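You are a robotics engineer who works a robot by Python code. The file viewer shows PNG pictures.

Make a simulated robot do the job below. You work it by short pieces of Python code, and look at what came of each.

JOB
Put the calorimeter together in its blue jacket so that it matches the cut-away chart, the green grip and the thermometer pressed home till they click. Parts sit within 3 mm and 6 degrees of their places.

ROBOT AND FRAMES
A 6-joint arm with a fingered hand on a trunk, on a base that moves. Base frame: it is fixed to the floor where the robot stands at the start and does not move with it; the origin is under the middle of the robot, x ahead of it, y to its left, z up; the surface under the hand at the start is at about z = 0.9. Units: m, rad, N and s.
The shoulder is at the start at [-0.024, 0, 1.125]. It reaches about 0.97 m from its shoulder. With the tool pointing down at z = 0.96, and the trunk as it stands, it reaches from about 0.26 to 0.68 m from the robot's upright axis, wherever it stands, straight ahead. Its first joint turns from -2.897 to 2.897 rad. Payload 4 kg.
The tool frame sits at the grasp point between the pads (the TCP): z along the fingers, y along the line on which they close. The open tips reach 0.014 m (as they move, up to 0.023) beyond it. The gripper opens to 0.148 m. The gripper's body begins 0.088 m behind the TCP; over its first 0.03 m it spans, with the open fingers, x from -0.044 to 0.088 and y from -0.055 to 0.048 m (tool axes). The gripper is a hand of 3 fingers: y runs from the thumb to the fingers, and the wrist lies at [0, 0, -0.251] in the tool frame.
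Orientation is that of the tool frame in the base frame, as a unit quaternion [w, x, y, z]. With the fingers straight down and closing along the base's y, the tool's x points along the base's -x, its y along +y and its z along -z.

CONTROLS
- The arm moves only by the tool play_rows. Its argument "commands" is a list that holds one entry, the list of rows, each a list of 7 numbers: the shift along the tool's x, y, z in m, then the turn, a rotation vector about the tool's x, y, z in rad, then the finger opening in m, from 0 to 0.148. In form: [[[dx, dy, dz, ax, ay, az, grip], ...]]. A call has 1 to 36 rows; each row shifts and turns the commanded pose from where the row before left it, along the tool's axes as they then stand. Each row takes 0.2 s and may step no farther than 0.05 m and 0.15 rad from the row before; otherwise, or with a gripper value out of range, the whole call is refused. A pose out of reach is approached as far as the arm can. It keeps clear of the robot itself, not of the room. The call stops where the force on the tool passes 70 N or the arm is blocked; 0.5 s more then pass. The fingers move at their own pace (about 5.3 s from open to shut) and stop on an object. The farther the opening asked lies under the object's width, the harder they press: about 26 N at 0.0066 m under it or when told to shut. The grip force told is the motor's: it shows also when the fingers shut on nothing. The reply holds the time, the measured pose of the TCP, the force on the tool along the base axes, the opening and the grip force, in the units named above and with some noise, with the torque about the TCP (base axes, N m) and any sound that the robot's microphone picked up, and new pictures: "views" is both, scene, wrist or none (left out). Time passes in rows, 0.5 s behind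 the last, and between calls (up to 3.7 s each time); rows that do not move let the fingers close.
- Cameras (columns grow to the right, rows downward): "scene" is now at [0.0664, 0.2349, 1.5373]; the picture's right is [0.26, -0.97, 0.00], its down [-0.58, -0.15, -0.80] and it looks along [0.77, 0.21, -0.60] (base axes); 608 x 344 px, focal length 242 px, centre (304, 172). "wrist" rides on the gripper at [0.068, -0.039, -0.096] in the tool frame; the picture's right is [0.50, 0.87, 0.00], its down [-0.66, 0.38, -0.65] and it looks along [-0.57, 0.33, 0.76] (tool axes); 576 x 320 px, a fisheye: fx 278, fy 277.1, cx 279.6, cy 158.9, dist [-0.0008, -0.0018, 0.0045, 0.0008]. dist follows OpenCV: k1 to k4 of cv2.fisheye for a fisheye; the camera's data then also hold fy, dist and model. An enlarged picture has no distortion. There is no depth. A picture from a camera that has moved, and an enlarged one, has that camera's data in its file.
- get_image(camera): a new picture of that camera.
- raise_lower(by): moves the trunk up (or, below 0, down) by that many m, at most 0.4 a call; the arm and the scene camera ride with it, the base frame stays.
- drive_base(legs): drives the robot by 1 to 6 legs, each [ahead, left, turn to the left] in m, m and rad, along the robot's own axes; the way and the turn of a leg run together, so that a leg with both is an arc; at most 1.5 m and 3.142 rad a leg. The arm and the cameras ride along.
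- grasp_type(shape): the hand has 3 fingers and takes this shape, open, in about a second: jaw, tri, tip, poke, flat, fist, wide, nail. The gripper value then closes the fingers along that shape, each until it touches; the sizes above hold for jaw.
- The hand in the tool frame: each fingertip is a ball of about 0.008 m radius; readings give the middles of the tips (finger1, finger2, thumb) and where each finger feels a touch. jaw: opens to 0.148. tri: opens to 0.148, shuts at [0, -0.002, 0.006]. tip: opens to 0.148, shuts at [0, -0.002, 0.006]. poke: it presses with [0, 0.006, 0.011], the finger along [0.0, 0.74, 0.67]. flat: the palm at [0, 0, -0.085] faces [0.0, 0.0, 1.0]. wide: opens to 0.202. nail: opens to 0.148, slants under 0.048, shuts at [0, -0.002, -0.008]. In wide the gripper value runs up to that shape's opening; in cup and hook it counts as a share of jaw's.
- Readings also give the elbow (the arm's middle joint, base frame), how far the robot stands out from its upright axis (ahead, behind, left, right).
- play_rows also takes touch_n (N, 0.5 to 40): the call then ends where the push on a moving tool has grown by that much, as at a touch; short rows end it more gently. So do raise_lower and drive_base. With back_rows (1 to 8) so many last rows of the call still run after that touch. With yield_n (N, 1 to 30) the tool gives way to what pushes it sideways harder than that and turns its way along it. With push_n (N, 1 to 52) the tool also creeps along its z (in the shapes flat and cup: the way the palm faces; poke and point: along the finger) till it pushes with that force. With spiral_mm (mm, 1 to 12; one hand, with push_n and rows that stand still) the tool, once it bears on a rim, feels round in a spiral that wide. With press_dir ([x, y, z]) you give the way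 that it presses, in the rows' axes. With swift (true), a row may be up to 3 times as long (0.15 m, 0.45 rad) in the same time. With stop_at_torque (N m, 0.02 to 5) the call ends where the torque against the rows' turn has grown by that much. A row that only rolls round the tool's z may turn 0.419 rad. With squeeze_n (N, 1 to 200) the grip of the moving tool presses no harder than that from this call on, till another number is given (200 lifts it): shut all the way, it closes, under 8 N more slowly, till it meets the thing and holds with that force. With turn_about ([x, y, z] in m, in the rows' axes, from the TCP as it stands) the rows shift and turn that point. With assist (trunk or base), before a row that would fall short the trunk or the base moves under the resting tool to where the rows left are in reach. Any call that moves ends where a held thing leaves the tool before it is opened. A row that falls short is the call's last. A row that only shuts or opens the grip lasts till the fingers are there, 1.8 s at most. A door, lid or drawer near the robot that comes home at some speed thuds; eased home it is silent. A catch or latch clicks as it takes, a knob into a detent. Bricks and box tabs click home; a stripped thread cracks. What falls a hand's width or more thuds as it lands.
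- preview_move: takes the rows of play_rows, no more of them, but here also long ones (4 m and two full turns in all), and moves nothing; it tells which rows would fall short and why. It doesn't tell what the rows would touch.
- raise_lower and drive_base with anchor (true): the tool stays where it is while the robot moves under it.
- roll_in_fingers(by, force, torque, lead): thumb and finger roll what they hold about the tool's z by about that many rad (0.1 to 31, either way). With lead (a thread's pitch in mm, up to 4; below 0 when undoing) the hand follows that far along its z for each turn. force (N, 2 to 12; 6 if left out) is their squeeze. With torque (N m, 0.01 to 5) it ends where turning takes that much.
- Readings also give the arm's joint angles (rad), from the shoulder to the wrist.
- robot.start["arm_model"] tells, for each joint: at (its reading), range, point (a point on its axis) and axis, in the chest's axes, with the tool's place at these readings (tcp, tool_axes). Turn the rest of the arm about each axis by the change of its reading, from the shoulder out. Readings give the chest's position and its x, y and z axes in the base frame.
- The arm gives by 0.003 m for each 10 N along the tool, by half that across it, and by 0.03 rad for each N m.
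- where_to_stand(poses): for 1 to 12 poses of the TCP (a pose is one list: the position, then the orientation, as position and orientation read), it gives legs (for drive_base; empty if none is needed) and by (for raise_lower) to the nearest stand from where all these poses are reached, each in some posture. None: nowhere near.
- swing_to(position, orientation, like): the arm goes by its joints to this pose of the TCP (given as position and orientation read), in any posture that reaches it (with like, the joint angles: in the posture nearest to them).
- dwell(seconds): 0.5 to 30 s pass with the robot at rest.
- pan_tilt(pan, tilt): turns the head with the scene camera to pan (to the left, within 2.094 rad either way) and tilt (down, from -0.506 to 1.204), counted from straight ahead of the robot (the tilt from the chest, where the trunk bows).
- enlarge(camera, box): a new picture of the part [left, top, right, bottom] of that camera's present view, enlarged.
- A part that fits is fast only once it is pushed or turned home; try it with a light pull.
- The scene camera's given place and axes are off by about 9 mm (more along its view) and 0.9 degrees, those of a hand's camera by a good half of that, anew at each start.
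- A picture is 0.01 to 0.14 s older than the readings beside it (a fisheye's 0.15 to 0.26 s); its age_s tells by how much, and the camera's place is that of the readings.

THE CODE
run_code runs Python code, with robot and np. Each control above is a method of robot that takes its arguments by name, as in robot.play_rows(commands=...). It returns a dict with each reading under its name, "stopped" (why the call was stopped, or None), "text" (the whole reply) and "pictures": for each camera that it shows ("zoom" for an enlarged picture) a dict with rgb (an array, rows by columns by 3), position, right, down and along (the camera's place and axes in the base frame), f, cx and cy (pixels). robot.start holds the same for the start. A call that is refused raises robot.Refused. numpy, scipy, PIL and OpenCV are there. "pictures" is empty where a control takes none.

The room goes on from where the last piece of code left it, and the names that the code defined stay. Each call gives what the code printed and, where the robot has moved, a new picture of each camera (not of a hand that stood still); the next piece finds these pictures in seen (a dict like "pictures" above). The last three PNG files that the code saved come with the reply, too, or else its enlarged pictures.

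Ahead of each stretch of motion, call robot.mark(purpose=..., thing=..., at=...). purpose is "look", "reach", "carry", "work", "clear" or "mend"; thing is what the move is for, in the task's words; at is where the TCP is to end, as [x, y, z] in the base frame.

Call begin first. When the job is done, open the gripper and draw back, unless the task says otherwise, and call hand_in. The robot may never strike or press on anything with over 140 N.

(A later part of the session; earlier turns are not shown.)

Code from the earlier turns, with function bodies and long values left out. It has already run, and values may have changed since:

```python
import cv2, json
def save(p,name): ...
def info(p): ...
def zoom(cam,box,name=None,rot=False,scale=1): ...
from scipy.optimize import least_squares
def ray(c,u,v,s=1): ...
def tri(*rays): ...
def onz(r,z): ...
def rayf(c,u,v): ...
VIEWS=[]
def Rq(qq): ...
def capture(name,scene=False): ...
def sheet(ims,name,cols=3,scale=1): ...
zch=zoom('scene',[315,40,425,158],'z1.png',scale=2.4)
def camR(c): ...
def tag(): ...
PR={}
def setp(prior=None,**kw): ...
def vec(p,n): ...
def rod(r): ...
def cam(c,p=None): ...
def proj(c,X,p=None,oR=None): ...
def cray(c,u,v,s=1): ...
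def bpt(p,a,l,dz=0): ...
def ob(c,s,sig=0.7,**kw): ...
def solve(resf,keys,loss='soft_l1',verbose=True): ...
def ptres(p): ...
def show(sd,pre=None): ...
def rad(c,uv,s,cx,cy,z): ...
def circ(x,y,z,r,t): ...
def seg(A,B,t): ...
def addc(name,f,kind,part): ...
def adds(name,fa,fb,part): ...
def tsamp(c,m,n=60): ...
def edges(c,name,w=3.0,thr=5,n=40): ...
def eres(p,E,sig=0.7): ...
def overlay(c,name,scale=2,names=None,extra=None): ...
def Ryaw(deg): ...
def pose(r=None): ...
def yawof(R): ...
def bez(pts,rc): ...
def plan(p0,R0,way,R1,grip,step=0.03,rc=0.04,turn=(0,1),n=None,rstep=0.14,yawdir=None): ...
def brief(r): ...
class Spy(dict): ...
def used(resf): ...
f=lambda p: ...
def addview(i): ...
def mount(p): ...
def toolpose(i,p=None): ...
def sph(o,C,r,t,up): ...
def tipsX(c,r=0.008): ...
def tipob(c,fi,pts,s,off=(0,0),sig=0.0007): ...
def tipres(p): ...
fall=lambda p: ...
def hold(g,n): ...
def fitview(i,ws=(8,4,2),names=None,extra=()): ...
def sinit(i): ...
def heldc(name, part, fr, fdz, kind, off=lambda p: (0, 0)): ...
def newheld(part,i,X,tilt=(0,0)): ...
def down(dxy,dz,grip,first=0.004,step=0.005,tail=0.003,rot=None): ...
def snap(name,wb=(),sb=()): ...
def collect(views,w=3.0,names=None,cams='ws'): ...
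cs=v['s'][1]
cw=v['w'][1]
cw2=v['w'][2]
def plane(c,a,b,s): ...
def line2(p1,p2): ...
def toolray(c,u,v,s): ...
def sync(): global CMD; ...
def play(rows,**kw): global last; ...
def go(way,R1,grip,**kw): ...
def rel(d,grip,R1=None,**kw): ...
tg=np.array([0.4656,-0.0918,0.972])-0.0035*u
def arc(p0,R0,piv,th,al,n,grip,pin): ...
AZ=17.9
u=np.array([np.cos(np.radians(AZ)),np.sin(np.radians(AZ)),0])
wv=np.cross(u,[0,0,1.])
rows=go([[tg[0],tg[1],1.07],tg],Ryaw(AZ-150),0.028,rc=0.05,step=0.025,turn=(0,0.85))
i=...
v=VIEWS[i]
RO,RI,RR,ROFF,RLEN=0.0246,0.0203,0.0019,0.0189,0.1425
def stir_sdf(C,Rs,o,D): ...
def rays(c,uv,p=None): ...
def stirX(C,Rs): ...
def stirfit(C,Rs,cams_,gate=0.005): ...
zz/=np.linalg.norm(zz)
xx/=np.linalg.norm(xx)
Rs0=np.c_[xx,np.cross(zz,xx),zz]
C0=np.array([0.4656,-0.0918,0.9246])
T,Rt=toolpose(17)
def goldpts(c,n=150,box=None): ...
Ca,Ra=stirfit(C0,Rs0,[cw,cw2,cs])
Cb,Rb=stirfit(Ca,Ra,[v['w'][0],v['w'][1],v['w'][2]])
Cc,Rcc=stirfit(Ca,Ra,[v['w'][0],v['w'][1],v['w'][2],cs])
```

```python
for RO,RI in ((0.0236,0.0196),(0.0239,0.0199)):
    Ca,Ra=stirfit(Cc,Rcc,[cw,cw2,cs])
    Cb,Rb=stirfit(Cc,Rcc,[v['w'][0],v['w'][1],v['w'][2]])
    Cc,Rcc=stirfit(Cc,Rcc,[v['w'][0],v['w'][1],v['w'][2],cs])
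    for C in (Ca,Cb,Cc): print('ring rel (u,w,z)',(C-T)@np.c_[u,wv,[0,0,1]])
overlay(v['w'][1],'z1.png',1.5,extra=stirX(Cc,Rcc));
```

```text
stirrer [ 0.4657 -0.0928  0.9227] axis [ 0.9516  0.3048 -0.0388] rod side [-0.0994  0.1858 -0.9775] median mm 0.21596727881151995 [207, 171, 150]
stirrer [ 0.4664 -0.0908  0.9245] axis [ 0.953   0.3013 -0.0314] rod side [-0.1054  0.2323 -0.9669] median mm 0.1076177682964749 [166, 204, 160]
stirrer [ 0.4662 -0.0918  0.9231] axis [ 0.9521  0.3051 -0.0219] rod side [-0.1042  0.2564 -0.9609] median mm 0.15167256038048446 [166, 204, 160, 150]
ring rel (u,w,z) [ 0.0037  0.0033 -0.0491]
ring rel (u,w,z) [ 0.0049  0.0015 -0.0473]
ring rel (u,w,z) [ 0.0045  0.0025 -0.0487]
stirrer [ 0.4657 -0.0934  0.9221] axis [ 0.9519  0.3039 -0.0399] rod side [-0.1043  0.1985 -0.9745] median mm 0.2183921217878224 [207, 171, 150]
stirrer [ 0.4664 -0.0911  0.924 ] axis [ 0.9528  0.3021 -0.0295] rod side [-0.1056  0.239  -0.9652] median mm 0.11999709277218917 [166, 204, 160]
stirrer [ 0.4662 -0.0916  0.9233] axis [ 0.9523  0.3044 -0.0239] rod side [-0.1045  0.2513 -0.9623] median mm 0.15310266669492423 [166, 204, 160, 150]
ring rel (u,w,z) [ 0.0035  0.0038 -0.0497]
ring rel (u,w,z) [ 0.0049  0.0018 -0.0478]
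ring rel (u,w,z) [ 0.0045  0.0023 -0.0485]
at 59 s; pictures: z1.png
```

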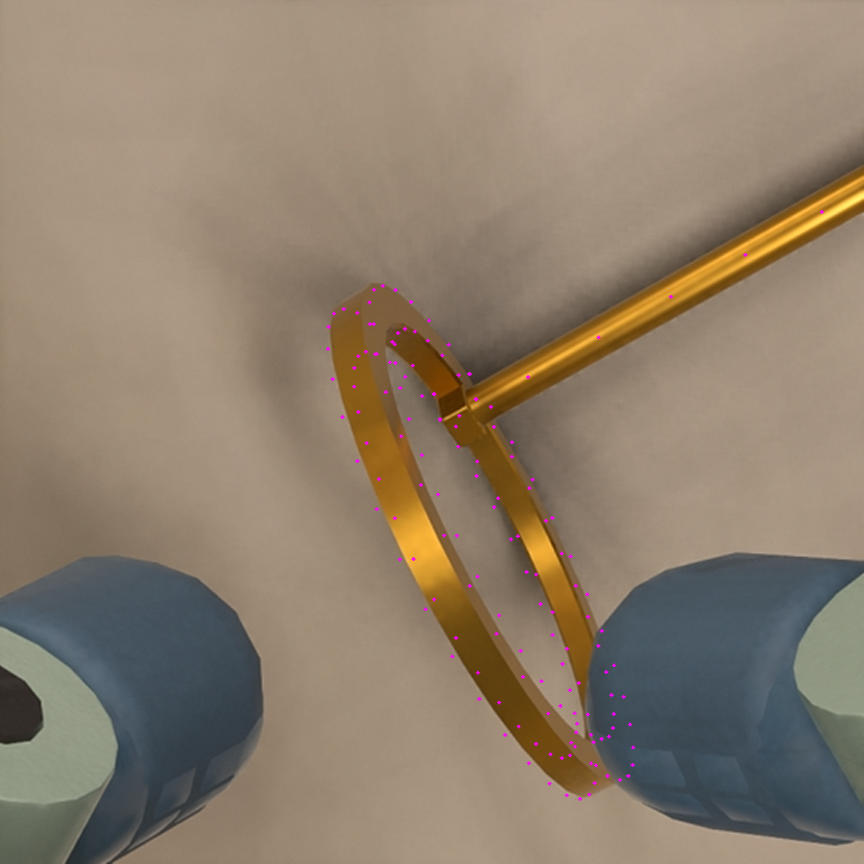

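```python
play(rel(0.0015*u+0.0018*wv+[0,0,-0.0217],0.022,step=0.008)+hold(0.022,2))
def ringrel(name,C,Rs,boxes=([150,0,410,220],[215,55,335,175],[300,0,576,120])):
    i=snap(name,list(boxes),[[315,150,415,225],[360,175,410,215]])
    v=VIEWS[i]
    for j in range(3):
        for q_ in 'tr': PR[f'v{i}w{q_}{j}']=PR[f'v17w{q_}{j}']
    C,Rs=stirfit(C,Rs,v['w']); C,Rs=stirfit(C,Rs,v['w'],gate=0.001); T,Rt=toolpose(i)
    print('TCP',T,'ring rel (u,w,z)',(C-T)@np.c_[u,wv,[0,0,1]])
    overlay(v['w'][1],'z1.png',1.5,extra=stirX(C,Rs)); overlay(v['s'][1],'z3.png',2,extra=stirX(C,Rs)); return C,Rs
Cd,Rd=ringrel('at ring',Cb,Rb)
```

```text
t 60.9 pos [ 0.4644 -0.0946  0.951 ] yaw -132.1 zaxis [-0.0018 -0.0008 -1.    ] stopped None
wrist_force: [0.6, 0.0, -0.4]
mean force: [-0.02, 0.03, 0.03]
torque: [0.02, -0.02, -0.03]
gripper_width: 0.0214
finger_force: 0.1
fingertips: [[0.0163, 0.0084, 0.0056], [-0.0159, 0.0099, 0.0062], [-0.0003, -0.0196, 0.0059]]
joint angles: [0.784, 0.326, 0.0, 2.061, 0.148, 0.667, -0.017]
joints allow a turn about the tool's z of: [2.967, -2.967]
trunk travel left (down, up): [-0.275, 0.042]
chest position: [0.0849, 0.1505, 1.1292]
read-cmd [ 0.0002 -0.0005  0.0007] [-0.0018 -0.0008  0.    ]
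stirrer [ 0.4658 -0.0911  0.9238] axis [ 0.9519  0.3054 -0.0252] rod side [-0.1018  0.2377 -0.966 ] median mm 0.1218600485709267 [178, 152, 136]
stirrer [ 0.4658 -0.0911  0.9237] axis [ 0.9518  0.3056 -0.0245] rod side [-0.1014  0.2384 -0.9659] median mm 0.12163105651140914 [178, 151, 136]
TCP [ 0.4627 -0.0915  0.9506] ring rel (u,w,z) [ 0.0031  0.0006 -0.0269]
at 61 s; pictures: scene, wrist, z1.png, z3.png
```

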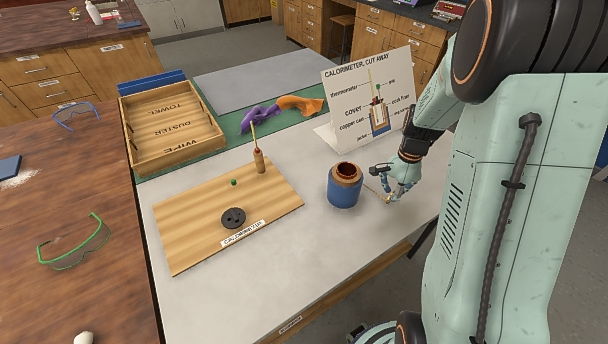

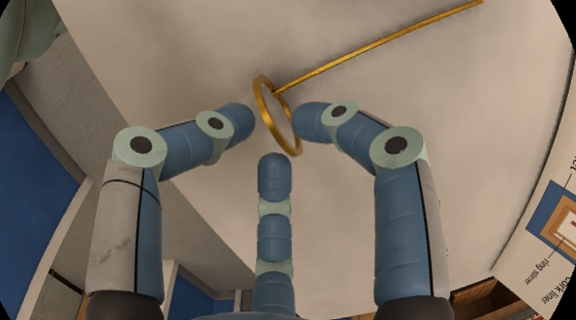

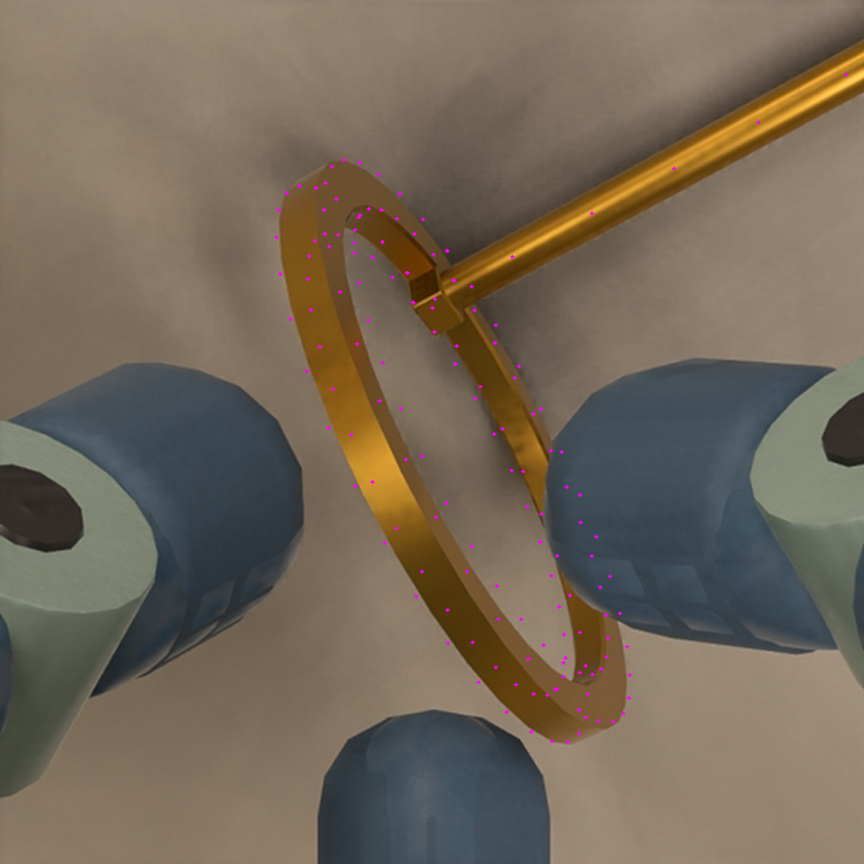

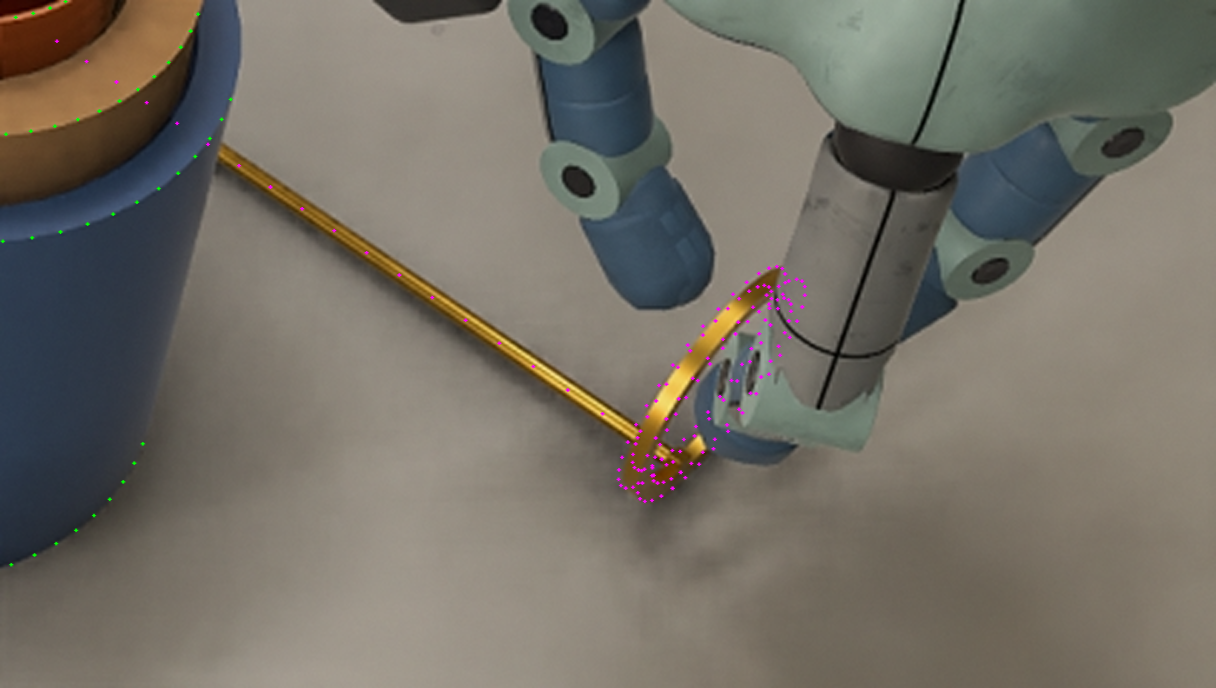

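```python
play(hold(0.0,6),squeeze_n=7)
Ce,Re=ringrel('ring pinched',Cd,Rd)
```

```text
t 63.1 pos [ 0.4644 -0.0946  0.951 ] yaw -132.1 zaxis [-0.0018 -0.0008 -1.    ] stopped None
wrist_force: [-0.7, 0.1, -0.5]
mean force: [-0.21, 0.15, 0.19]
torque: [0.01, 0.01, 0.0]
gripper_width: 0.0034
finger_force: 7.0
fingertips: [[0.0083, 0.0047, 0.0067], [-0.0055, 0.003, 0.0053], [0.0, -0.0087, 0.0046]]
touch: [[0.0041, 0.0026, 0.0046], [-0.002, 0.0023, 0.0044], [0.0011, -0.0041, 0.0047]]
joint angles: [0.784, 0.326, 0.0, 2.061, 0.148, 0.667, -0.017]
joints allow a turn about the tool's z of: [2.967, -2.967]
trunk travel left (down, up): [-0.275, 0.042]
chest position: [0.0849, 0.1505, 1.1292]
read-cmd [ 0.0002 -0.0005  0.0007] [-0.0018 -0.0008  0.    ]
stirrer [ 0.4661 -0.0928  0.9259] axis [ 0.9553  0.2944 -0.0277] rod side [-0.078   0.1607 -0.9839] median mm 0.10319602141354776 [209, 211, 132]
stirrer [ 0.4661 -0.0929  0.9258] axis [ 0.9553  0.2943 -0.0276] rod side [-0.0781  0.1611 -0.9838] median mm 0.1052859615257775 [209, 211, 135]
TCP [ 0.4627 -0.0915  0.9506] ring rel (u,w,z) [ 0.0028  0.0023 -0.0247]
at 63 s; pictures: scene, wrist, z1.png, z3.png
```

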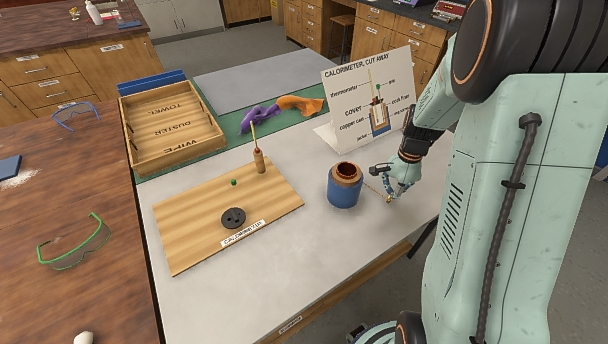

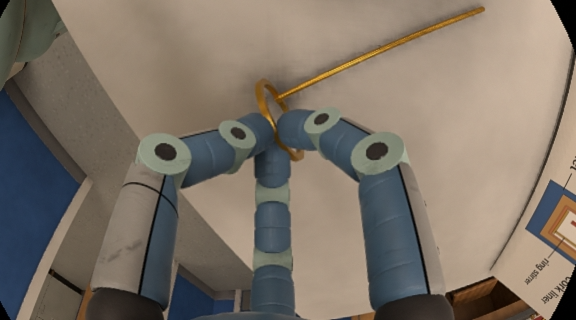

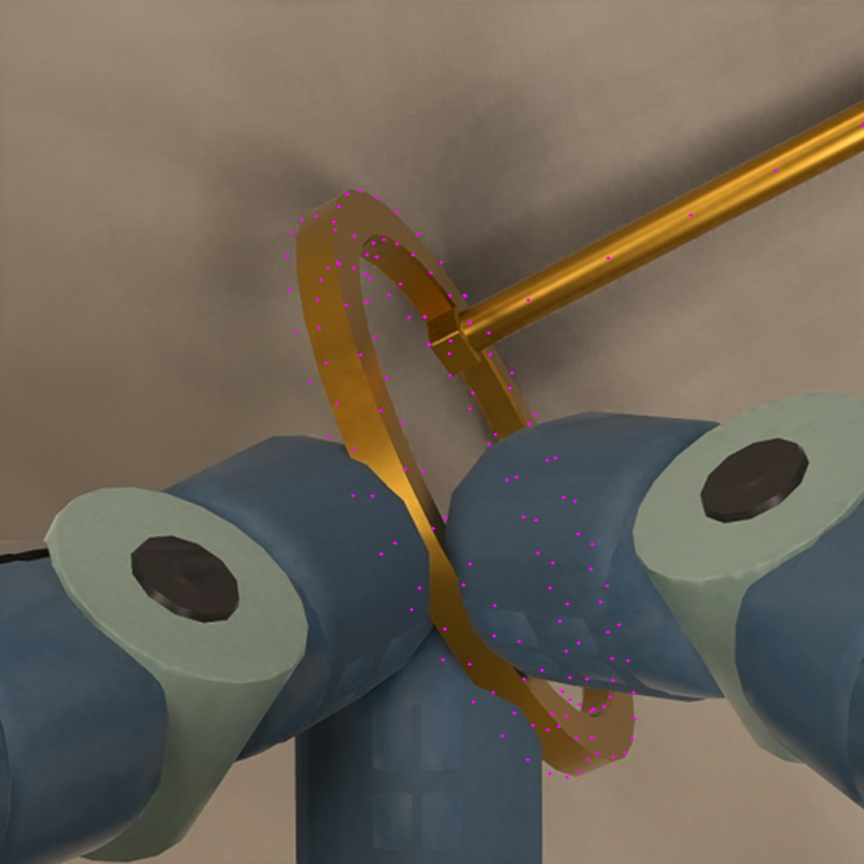

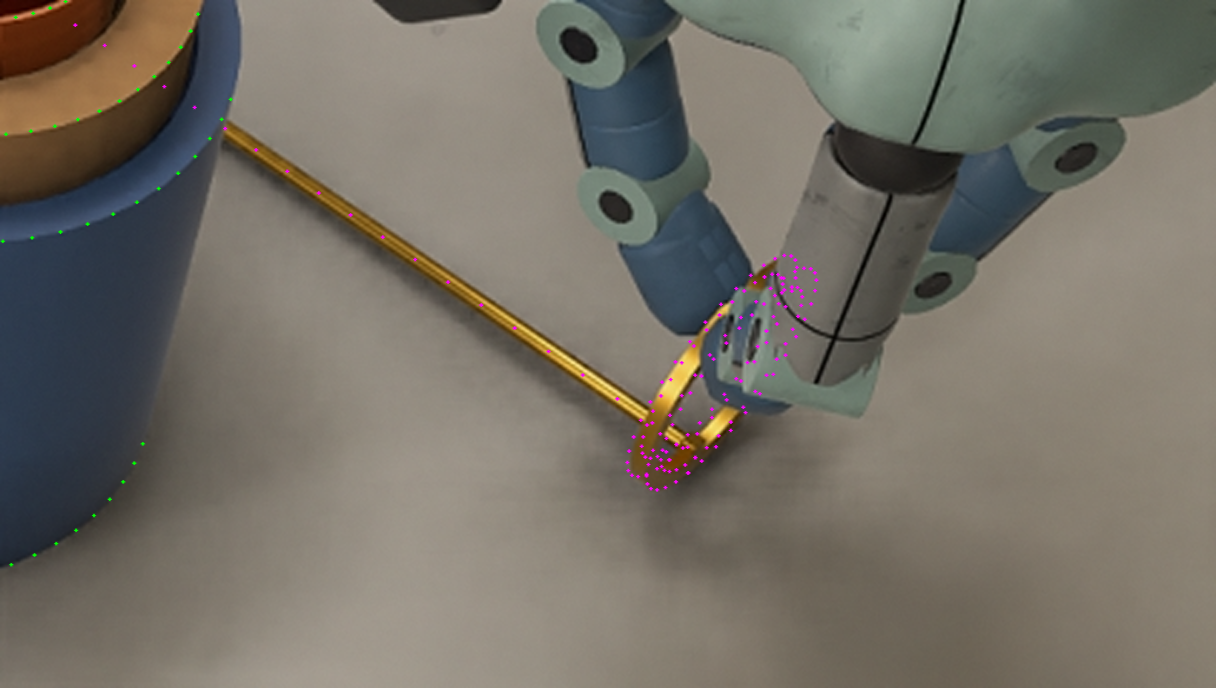

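```python
piv=CMD[0]+0.0002*u+[0,0,-0.0486]
pin=CMD[1].T@(0.0034*u-[0,0,0.004])
rows=arc(CMD[0],CMD[1],piv,np.radians(35),np.radians(35),9,0,pin)
d=CMD[1].T@np.array([0,0,-0.001]); rows[0][:3]=list(map(float,np.array(rows[0][:3])+d))
play(rows+hold(0.0,3))
T,Rt=toolpose(len(VIEWS)-1); pv_=T+0.0002*u+[0,0,-0.0486]; Q=rod(wv*np.radians(35))
Cf,Rf=ringrel('tipped 35',pv_+Q@(Ce-pv_)-[0,0,0.001],Q@Re,boxes=([150,0,410,220],[215,55,335,175],[280,0,576,200]))
```

```text
t 66.0 pos [ 0.4379 -0.1037  0.9404] yaw -126.9 zaxis [ 0.5449  0.1736 -0.8204] stopped None
wrist_force: [0.5, 0.0, -0.2]
mean force: [-0.01, -0.12, -0.01]
torque: [-0.01, 0.03, -0.01]
gripper_width: 0.0
finger_force: 4.7
fingertips: [[0.0066, 0.0032, 0.006], [-0.0061, 0.0039, 0.0073], [-0.0001, -0.0068, 0.0056]]
joint angles: [1.175, 0.368, 0.0, 2.33, 1.326, 0.735, -1.464]
joints allow a turn about the tool's z of: [4.363, -1.571]
trunk travel left (down, up): [-0.275, 0.042]
chest position: [0.0849, 0.1506, 1.1292]
read-cmd [ 0.0001 -0.001   0.    ] [-0.0009 -0.0027 -0.0012]
stirrer [ 0.4273 -0.0666  0.977 ] axis [0.844  0.2911 0.4504] rod side [ 0.5328 -0.3588 -0.7665] median mm 0.700497147079548 [151, 178, 40]
stirrer [ 0.427  -0.0666  0.9773] axis [0.8471 0.2938 0.4429] rod side [ 0.5269 -0.3553 -0.7721] median mm 0.39993866124045135 [164, 240, 29]
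TCP [ 0.436  -0.101   0.9421] ring rel (u,w,z) [ 0.0019 -0.0355  0.0352]
at 66 s; pictures: scene, wrist, z1.png, z3.png
```

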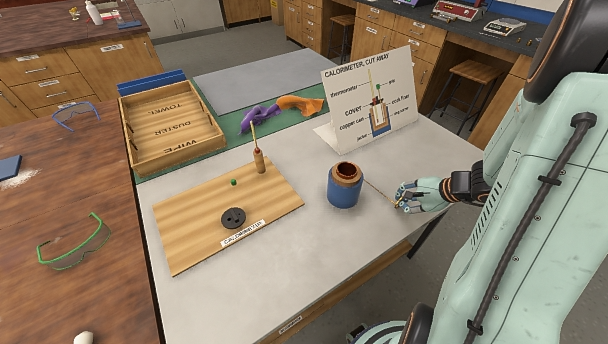

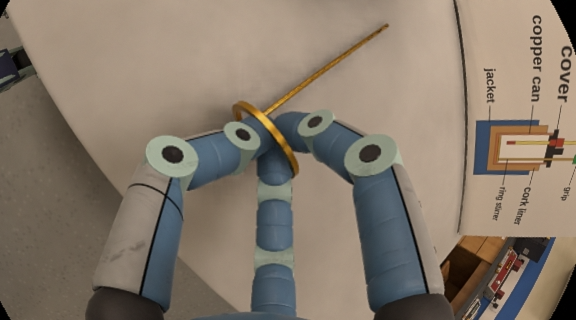

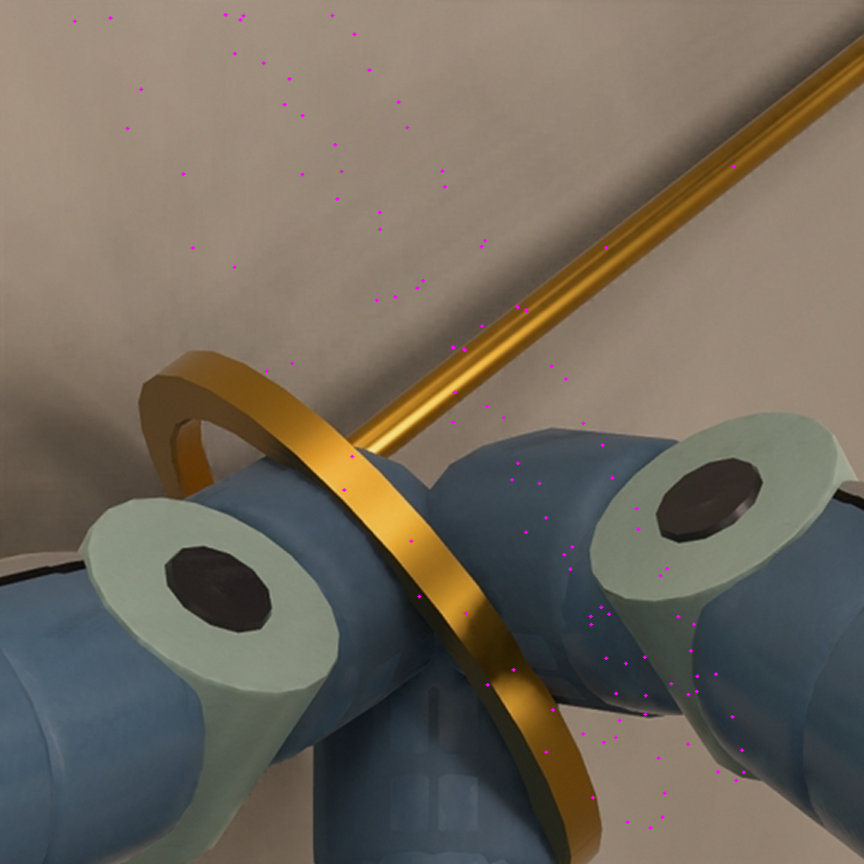

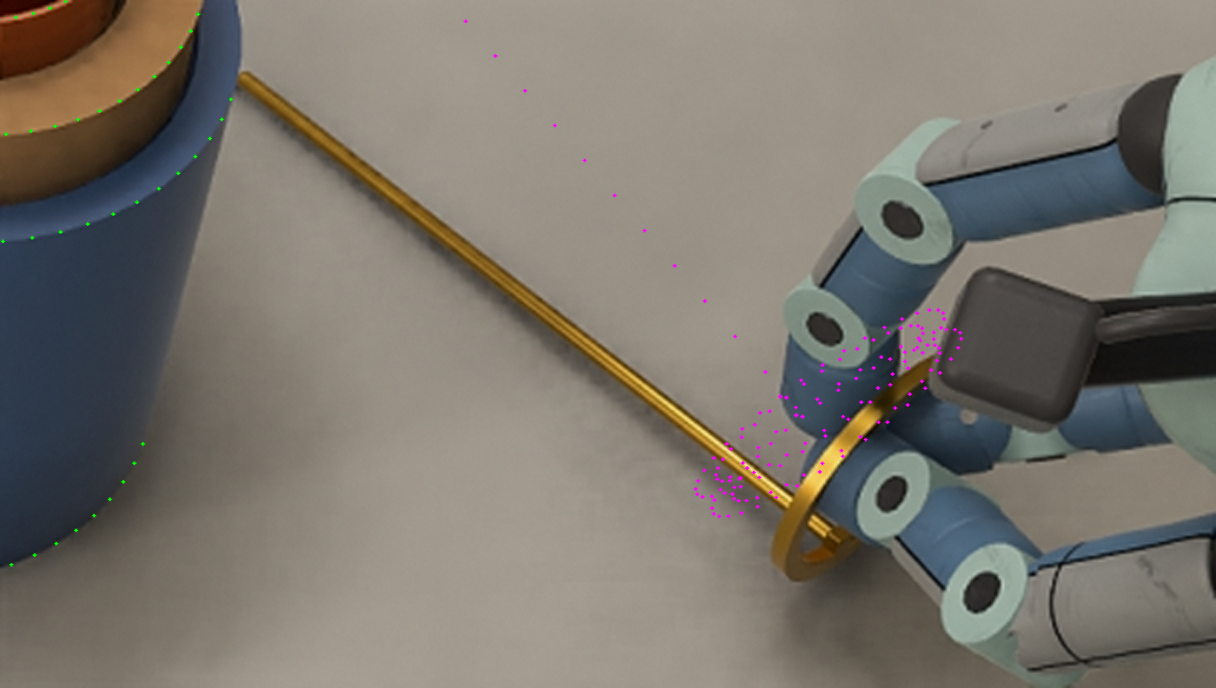

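```python
i=len(VIEWS)-1; v=VIEWS[i]
tipP=tri(cray(v['s'][1],243,76,2),rayf(seen['wrist'],388,25)); print('tip',tipP, onz(cray(v['s'][1],243,76,2),0.902))
tp=onz(cray(v['s'][1],243,76,2),0.902)
for z in (0.905,0.91,0.915,0.92):
    bb=onz(cray(v['s'][1],838,543,2),z); print(z,bb,np.linalg.norm(bb-tp))
bb=onz(cray(v['s'][1],838,543,2),0.908); zz=(tp-bb)/np.linalg.norm(tp-bb); xx=np.array([0,0,-1.]); xx-=zz*(xx@zz); xx/=np.linalg.norm(xx)
Cg,Rg_=stirfit(bb-xx*ROFF,np.c_[xx,np.cross(zz,xx),zz],v['w']+[v['s'][1]])
Cg,Rg_=stirfit(Cg,Rg_,v['w']+[v['s'][1]],gate=0.001)
T,Rt=toolpose(i); print('TCP',T,'ring rel',(Cg-T)@np.c_[u,wv,[0,0,1]])
overlay(v['w'][0],'z1.png',1.5,extra=stirX(Cg,Rg_)); overlay(v['s'][1],'z3.png',2,extra=stirX(Cg,Rg_))
zch['vi']=2; zch['k']='s'
print('chart',[onz(cray(zch,*uv,2.4),0.9) for uv in [(526,811),(1068,558),(329,627)]])
c=dict(seen['scene']); c['k']='s'; c['vi']=i
print('edge',[onz(cray(c,*uv),0.9) for uv in [(249,343),(440,215)]])
```

```text
tip (array([ 0.5795, -0.0741,  0.8958]), [0.001, 0.001]) [ 0.5763 -0.0711  0.902 ]
0.905 [ 0.4376 -0.1022  0.905 ] 0.14214368573769484
0.91 [ 0.4354 -0.0987  0.91  ] 0.14374477517872555
0.915 [ 0.4333 -0.0952  0.915 ] 0.14561589074645306
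0.92 [ 0.4311 -0.0917  0.92  ] 0.14774677368795025
stirrer [ 0.4389 -0.1038  0.9255] axis [ 0.9767  0.2116 -0.0363] rod side [-0.0692  0.1503 -0.9862] median mm 0.1062992435624389 [166, 219, 44, 160]
stirrer [ 0.4388 -0.1039  0.9255] axis [ 0.9765  0.2126 -0.0347] rod side [-0.0677  0.15   -0.9864] median mm 0.09412495573089645 [166, 181, 44, 158]
TCP [ 0.436  -0.101   0.9421] ring rel [ 0.0018  0.0036 -0.0166]
chart [array([ 0.7109, -0.0613,  0.9   ]), array([ 0.7644, -0.4794,  0.9   ]), array([ 0.8991, -0.0363,  0.9   ])]
edge [array([0.2953, 0.4081, 0.9   ]), array([ 0.3634, -0.1977,  0.9   ])]
at 66 s; pictures: z1.png, z3.png
```

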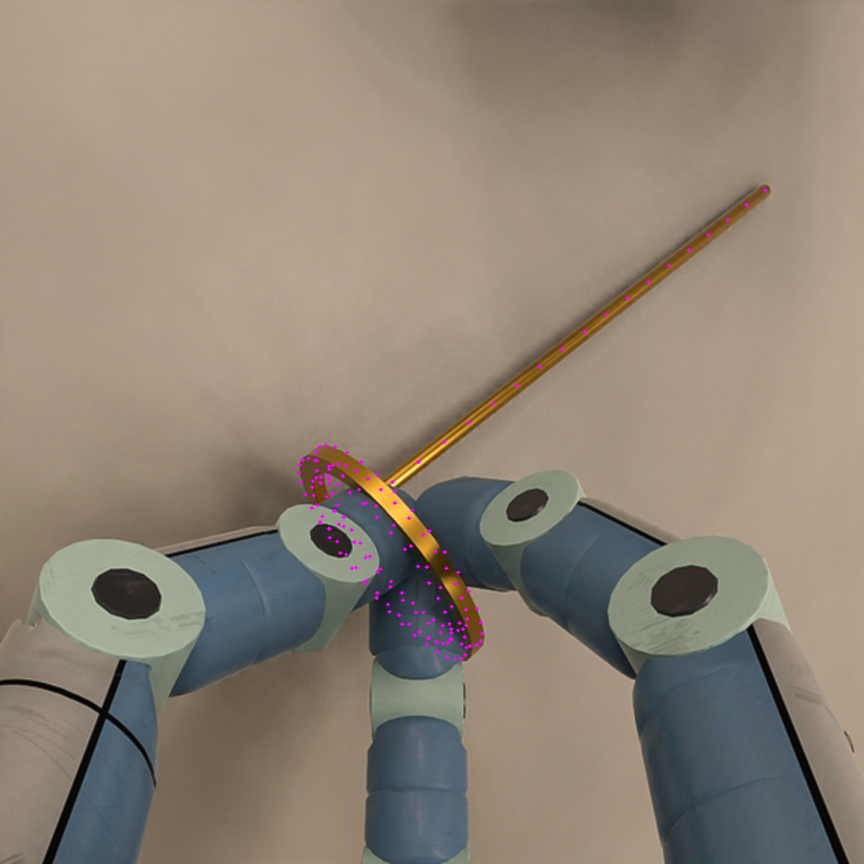

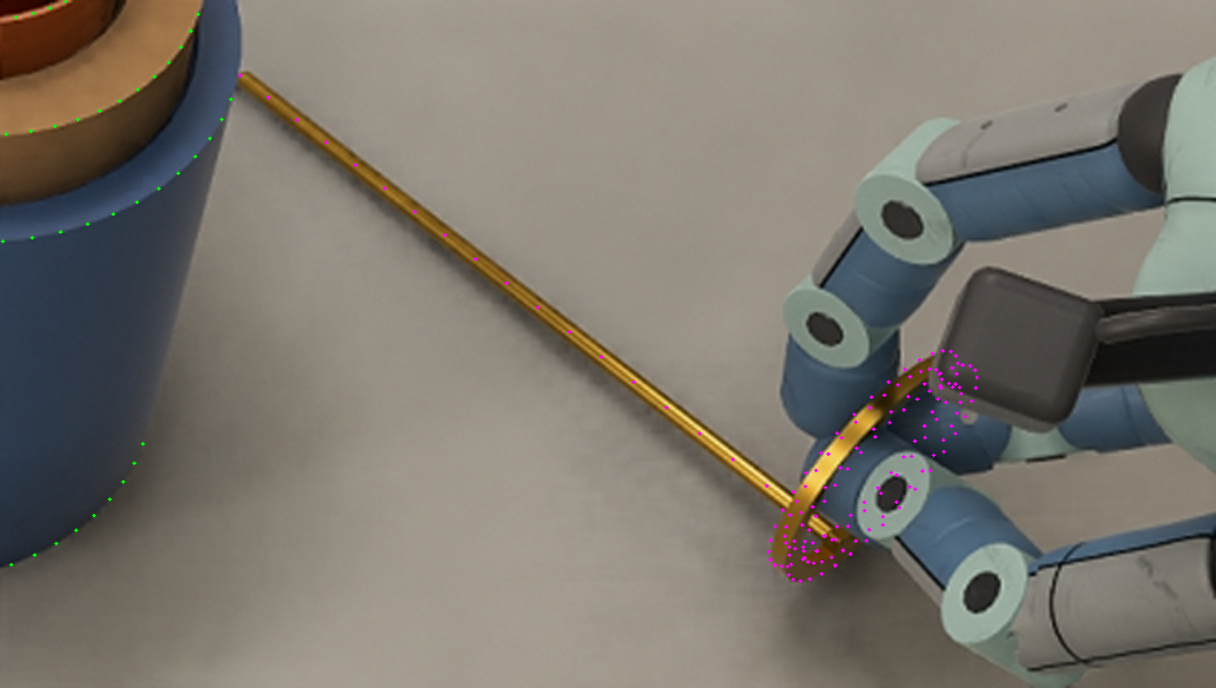

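```python
tipx=np.array([0.5763,-0.0711]); 
for f_ in np.linspace(0,1,100):
    rg=Cg[:2]+f_*(np.array([0.478,-0.208])-Cg[:2]); dd=tipx-rg; tipx=rg+dd/np.linalg.norm(dd)*0.1415
AZ2=np.degrees(np.arctan2(dd[1],dd[0])); print(tipx,AZ2)
robot.mark(purpose='mend',thing='ring stirrer',at=[0.478,-0.212,0.9405])
p0=CMD[0]; tg=np.array([0.478,-0.212,0.9405])
rows=go([p0+0.12*(tg-p0)+[0,0,0.006],p0+0.88*(tg-p0)+[0,0,0.007],tg],Ryaw(AZ2-150),0.0,rc=0.01,step=0.011)
print(len(rows),robot.preview_move(commands=[rows])['text'])
play(rows+hold(0.0,2))
AZ=AZ2; u=np.array([np.cos(np.radians(AZ)),np.sin(np.radians(AZ)),0]); wv=np.cross(u,[0,0,1.])
def lying(az):
    zz=np.array([np.cos(np.radians(az)),np.sin(np.radians(az)),-0.028]); zz/=np.linalg.norm(zz); xx=np.array([0,0,-1.]); xx-=zz*(xx@zz); xx/=np.linalg.norm(xx); return np.c_[xx,np.cross(zz,xx),zz]
def ringrel(name,C,Rs,boxes=([150,0,410,220],[215,55,335,175],[300,0,576,120]),sb=([335,120,445,215],[365,150,435,200]),fit=True):
    i=snap(name,list(boxes),list(sb))
    v=VIEWS[i]
    for j in range(3):
        for q_ in 'tr': PR[f'v{i}w{q_}{j}']=PR[f'v17w{q_}{j}']
    if fit:
        C,Rs=stirfit(C,Rs,v['w'],gate=0.02); C,Rs=stirfit(C,Rs,v['w'],gate=0.001)
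    T,Rt=toolpose(i)
    print('TCP',T,'ring rel (u,w,z)',(C-T)@np.c_[u,wv,[0,0,1]])
    overlay(v['w'][0],'z1.png',1.5,extra=stirX(C,Rs)); overlay(v['s'][0],'z3.png',2,extra=stirX(C,Rs)); return C,Rs
Ch,Rh=ringrel('dragged',np.array([0.478,-0.208,0.924]),lying(AZ))
```

```text
[ 0.5573 -0.0908] 55.91753316841002
14 every row is in reach
fingertips at the last pose, as now bent (base frame): [[0.482, -0.206, 0.935], [0.482, -0.219, 0.934], [0.471, -0.212, 0.935]]
t 69.4 pos [ 0.477  -0.2117  0.9397] yaw -94.1 zaxis [ 0.0015  0.0014 -1.    ] stopped stopped in row 16: the held thing left the tool; the commanded pose is now the measured one
wrist_force: [0.7, -0.9, -0.2]
mean force: [0.18, 0.31, -0.03]
torque: [0.01, -0.01, 0.01]
gripper_width: 0.0
finger_force: 6.8
fingertips: [[0.0066, 0.0032, 0.006], [-0.0061, 0.0039, 0.0073], [0.0002, -0.0066, 0.0071]]
joint angles: [0.955, 0.532, 0.0, 1.752, 0.154, 0.784, -0.846]
joints allow a turn about the tool's z of: [3.84, -2.094]
trunk travel left (down, up): [-0.275, 0.042]
chest position: [0.0849, 0.1505, 1.1292]
stopped in row 16: the held thing left the tool; the commanded pose is now the measured one
cmd [ 0.4773 -0.2126  0.9404] [ 0.0013 -0.0007 -1.    ] -94.01 fit 0.0004
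read-cmd [-0.0003  0.0009 -0.0007] [0.0001 0.0021 0.    ]
stirrer [ 0.4808 -0.2067  0.9247] axis [ 0.6173  0.7863 -0.025 ] rod side [-0.2177  0.1402 -0.9659] median mm 0.12527338767858753 [160, 218, 291]
stirrer [ 0.4808 -0.2067  0.9247] axis [ 0.618   0.7858 -0.0266] rod side [-0.2187  0.1394 -0.9658] median mm 0.12282052646253681 [160, 201, 291]
TCP [ 0.4767 -0.209   0.941 ] ring rel (u,w,z) [ 0.0042  0.002  -0.0162]
at 69 s; pictures: scene, wrist, z1.png, z3.png
```

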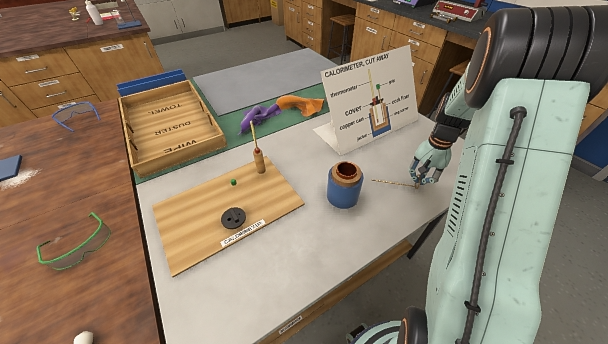

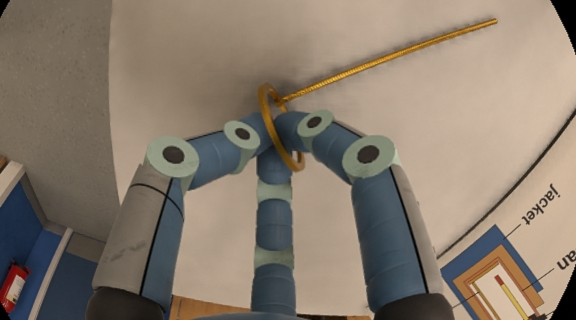

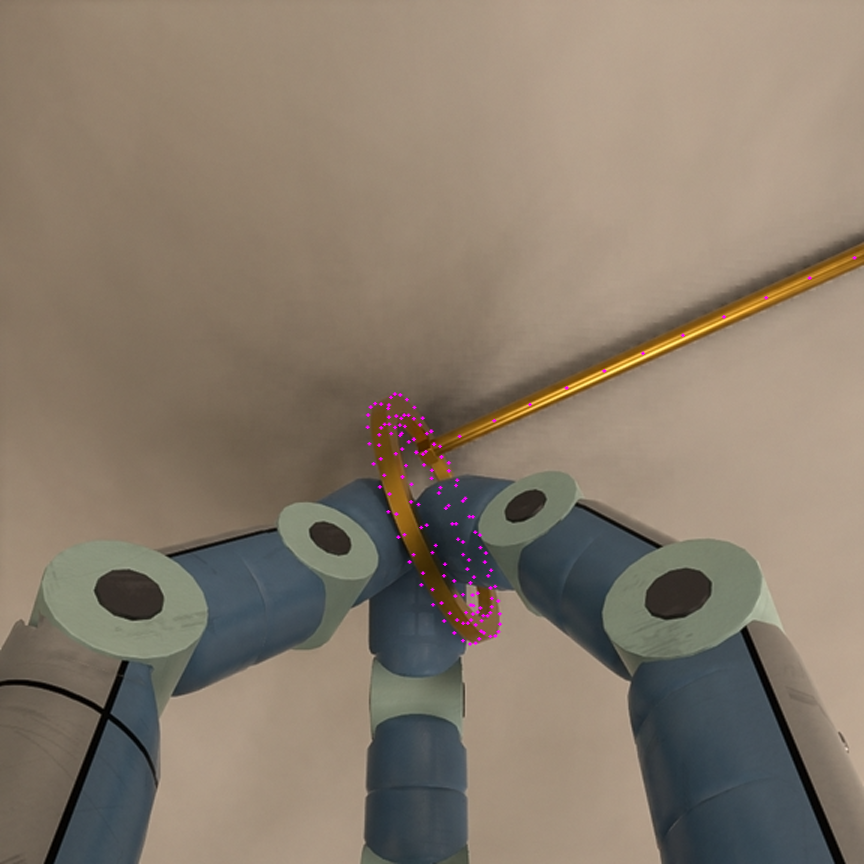

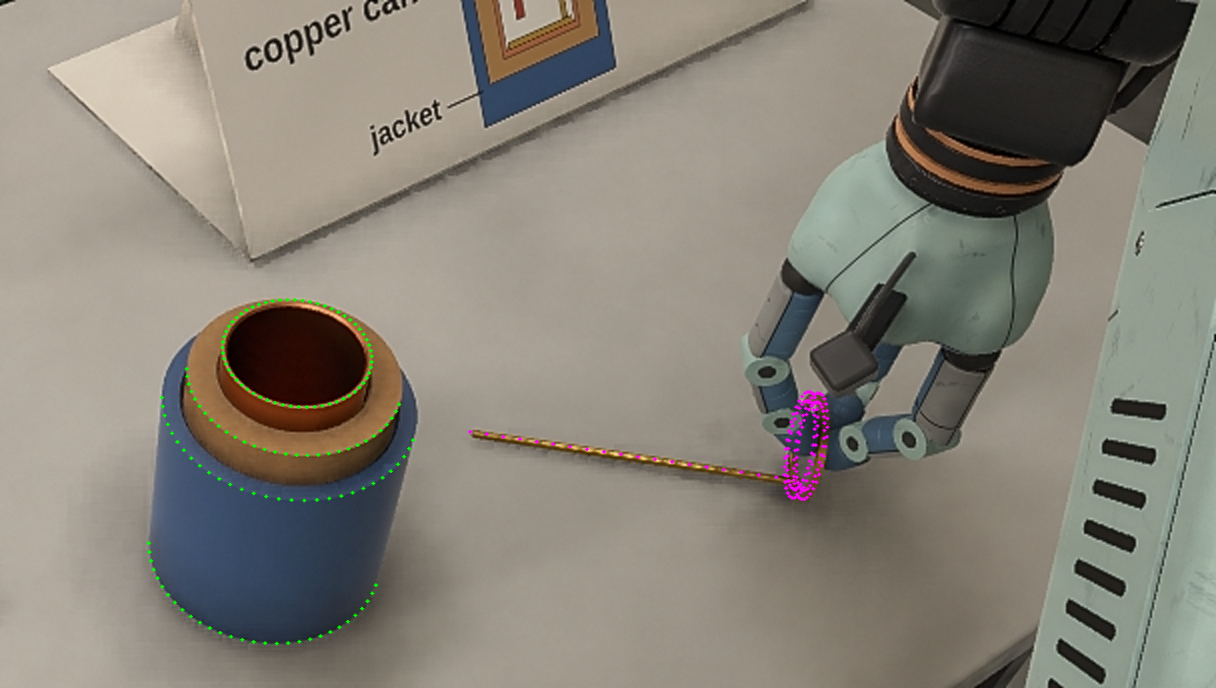

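```python
robot.mark(purpose='mend',thing='ring stirrer',at=[0.54,-0.13,0.93])
play(hold(0.03,1))
play(rel([0,0,0.042],0.03,step=0.016))
last=robot.grasp_type(shape='nail'); brief(last); sync()
Ci,Ri=ringrel('nail open',Ch,Rh)
```

```text
t 70.3 pos [ 0.477  -0.2116  0.9398] yaw -94.1 zaxis [ 0.0015  0.0014 -1.    ] stopped None
wrist_force: [-0.6, 0.2, -0.2]
mean force: [-0.08, 0.0, 0.0]
torque: [0.0, 0.01, -0.02]
gripper_width: 0.0296
finger_force: 0.1
fingertips: [[0.0193, 0.0108, 0.006], [-0.0199, 0.0116, 0.0058], [0.0001, -0.0229, 0.0062]]
joint angles: [0.955, 0.532, 0.0, 1.752, 0.155, 0.784, -0.846]
joints allow a turn about the tool's z of: [3.84, -2.094]
trunk travel left (down, up): [-0.275, 0.042]
chest position: [0.0849, 0.1505, 1.1292]
read-cmd [-0.0003  0.001  -0.0006] [0.0001 0.0021 0.    ]
t 71.5 pos [ 0.477  -0.2139  0.9826] yaw -94.1 zaxis [ 0.0015  0.0014 -1.    ] stopped None
wrist_force: [-0.9, -0.5, 1.1]
torque: [0.04, -0.02, -0.04]
gripper_width: 0.0301
finger_force: 0.1
fingertips: [[0.0193, 0.0108, 0.006], [-0.0199, 0.0116, 0.0058], [0.0001, -0.0229, 0.0062]]
joint angles: [0.965, 0.468, 0.0, 1.724, 0.143, 0.876, -0.838]
joints allow a turn about the tool's z of: [3.84, -2.094]
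trunk travel left (down, up): [-0.275, 0.042]
chest position: [0.0849, 0.1506, 1.1292]
read-cmd [-0.0003 -0.0013  0.0002] [0.0001 0.0021 0.    ]
t 72.4 pos [ 0.477  -0.2139  0.9826] yaw -94.1 zaxis [ 0.0015  0.0014 -1.    ] stopped None
wrist_force: [0.0, 0.9, -1.2]
torque: [0.0, 0.03, 0.05]
gripper_width: 0.1369
finger_force: 0.2
fingertips: [[0.0691, 0.0401, 0.0064], [-0.0691, 0.0399, 0.0059], [-0.0003, -0.08, 0.0064]]
joint angles: [0.965, 0.468, 0.0, 1.724, 0.143, 0.876, -0.838]
trunk travel left (down, up): [-0.275, 0.042]
chest position: [0.0849, 0.1505, 1.1292]
cmd [ 0.4771 -0.2124  0.9823] [ 0.0014 -0.0008 -1.    ] -94.01 fit 0.0003
stirrer [ 0.4789 -0.2056  0.9246] axis [ 0.6208  0.7831 -0.0361] rod side [-0.2221  0.1315 -0.9661] median mm 0.132873770112844 [172, 176, 224]
stirrer [ 0.4789 -0.2056  0.9246] axis [ 0.6208  0.7831 -0.0361] rod side [-0.2199  0.1297 -0.9669] median mm 0.1371015157703482 [172, 176, 224]
TCP [ 0.4747 -0.209   0.9807] ring rel (u,w,z) [ 0.0051  0.0016 -0.0561]
at 73 s; pictures: scene, wrist, z1.png, z3.png
```

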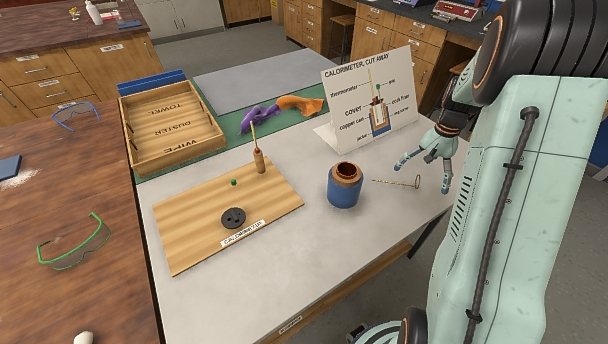

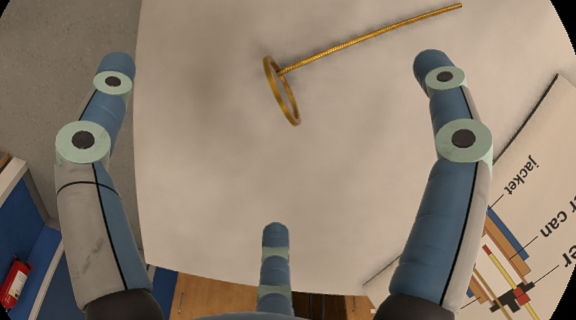

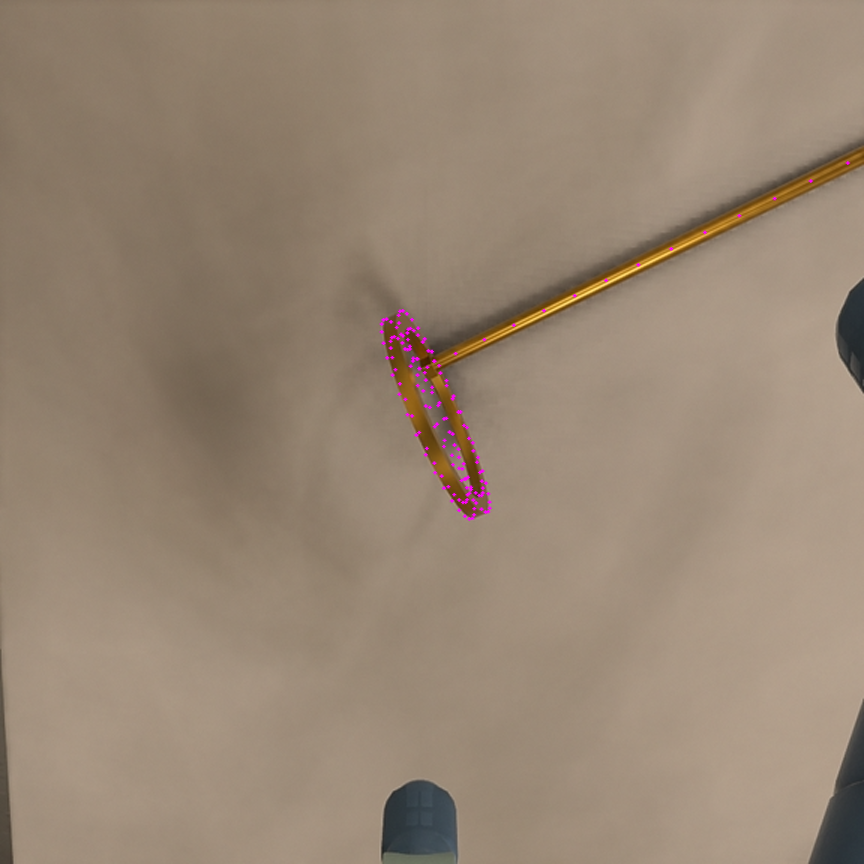

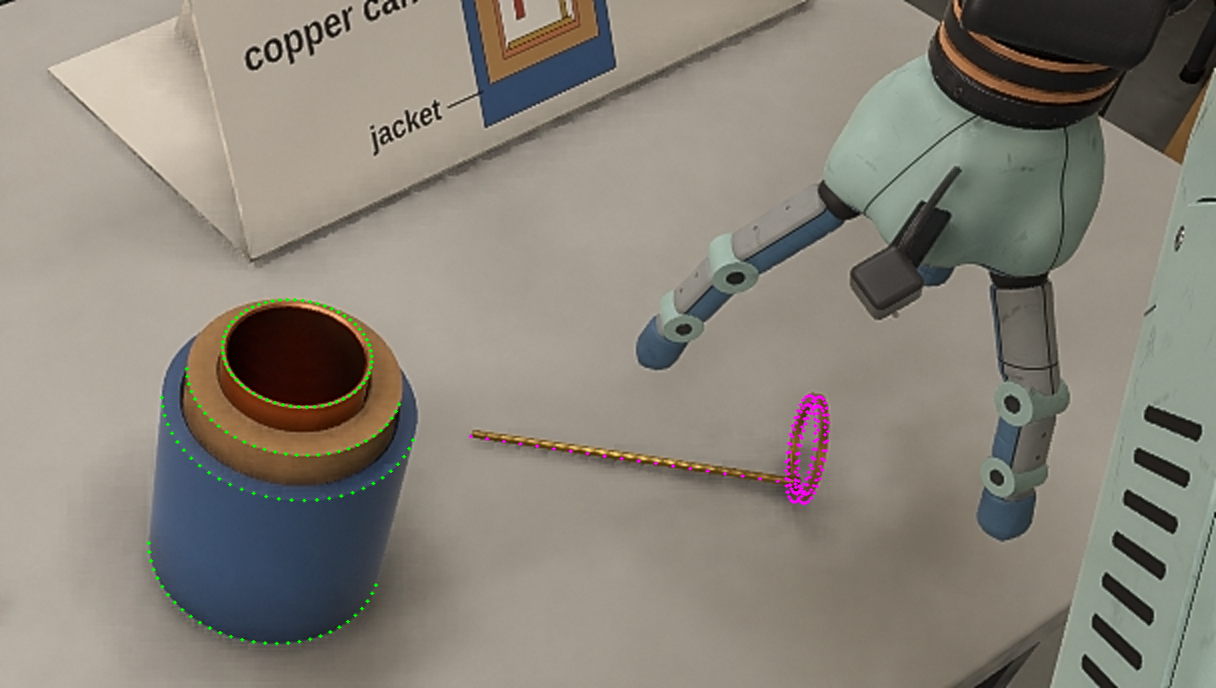

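```python
AZ=51.7; u=np.array([np.cos(np.radians(AZ)),np.sin(np.radians(AZ)),0]); wv=np.cross(u,[0,0,1.])
base=(Ch+Ci)/2+ROFF*Ri[:,0]; tg=base+0.105*u-0.003*wv+[0.001,-0.003,0]; tg[2]=0.922; print(base,tg)
rows=go([[tg[0],tg[1],0.98],tg],Ryaw(AZ-120),0.016,rc=0.035,n=22,turn=(0,0.8))
play(rows+hold(0.016,3))
Cj,Rj=ringrel('over rod',Ci,Ri,boxes=([150,0,410,220],[215,55,335,175],[30,20,260,160]),sb=([335,120,445,215],[360,150,410,195]))
v=VIEWS[-1]; overlay(v['w'][1],'z2.png',1.5,extra=tipsX(v['w'][1],0.008)); overlay(v['s'][1],'z3.png',2);
```

```text
[ 0.4757 -0.2037  0.9064] [ 0.5394 -0.1224  0.922 ]
t 77.8 pos [ 0.5399 -0.123   0.9213] yaw -68.4 zaxis [-0.0005  0.0028 -1.    ] stopped None
wrist_force: [0.8, -0.6, 0.3]
mean force: [-0.06, 0.1, -0.22]
torque: [-0.01, 0.03, 0.04]
gripper_width: 0.0159
finger_force: 0.0
fingertips: [[0.0131, 0.0078, -0.0075], [-0.0134, 0.008, -0.0076], [-0.0003, -0.016, -0.0075]]
joint angles: [0.737, 0.527, 0.0, 1.792, 0.134, 0.73, -1.061]
joints allow a turn about the tool's z of: [4.014, -1.92]
trunk travel left (down, up): [-0.275, 0.042]
chest position: [0.0849, 0.1505, 1.1292]
read-cmd [ 0.0005 -0.0006 -0.0007] [-0.0005  0.0028  0.    ]
stirrer [ 0.4894 -0.171   0.942 ] axis [0.0682 0.8429 0.5338] rod side [-0.8847 -0.1962  0.4229] median mm 0.11195790183763635 [105, 150, 203]
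stirrer [ 0.4894 -0.1711  0.9419] axis [0.0475 0.8557 0.5153] rod side [-0.772  -0.2959  0.5626] median mm 0.10004996149962456 [105, 150, 185]
TCP [ 0.5394 -0.1198  0.9225] ring rel (u,w,z) [-0.0713 -0.0074  0.0193]
at 78 s; pictures: scene, wrist, z1.png, z2.png, z3.png
```

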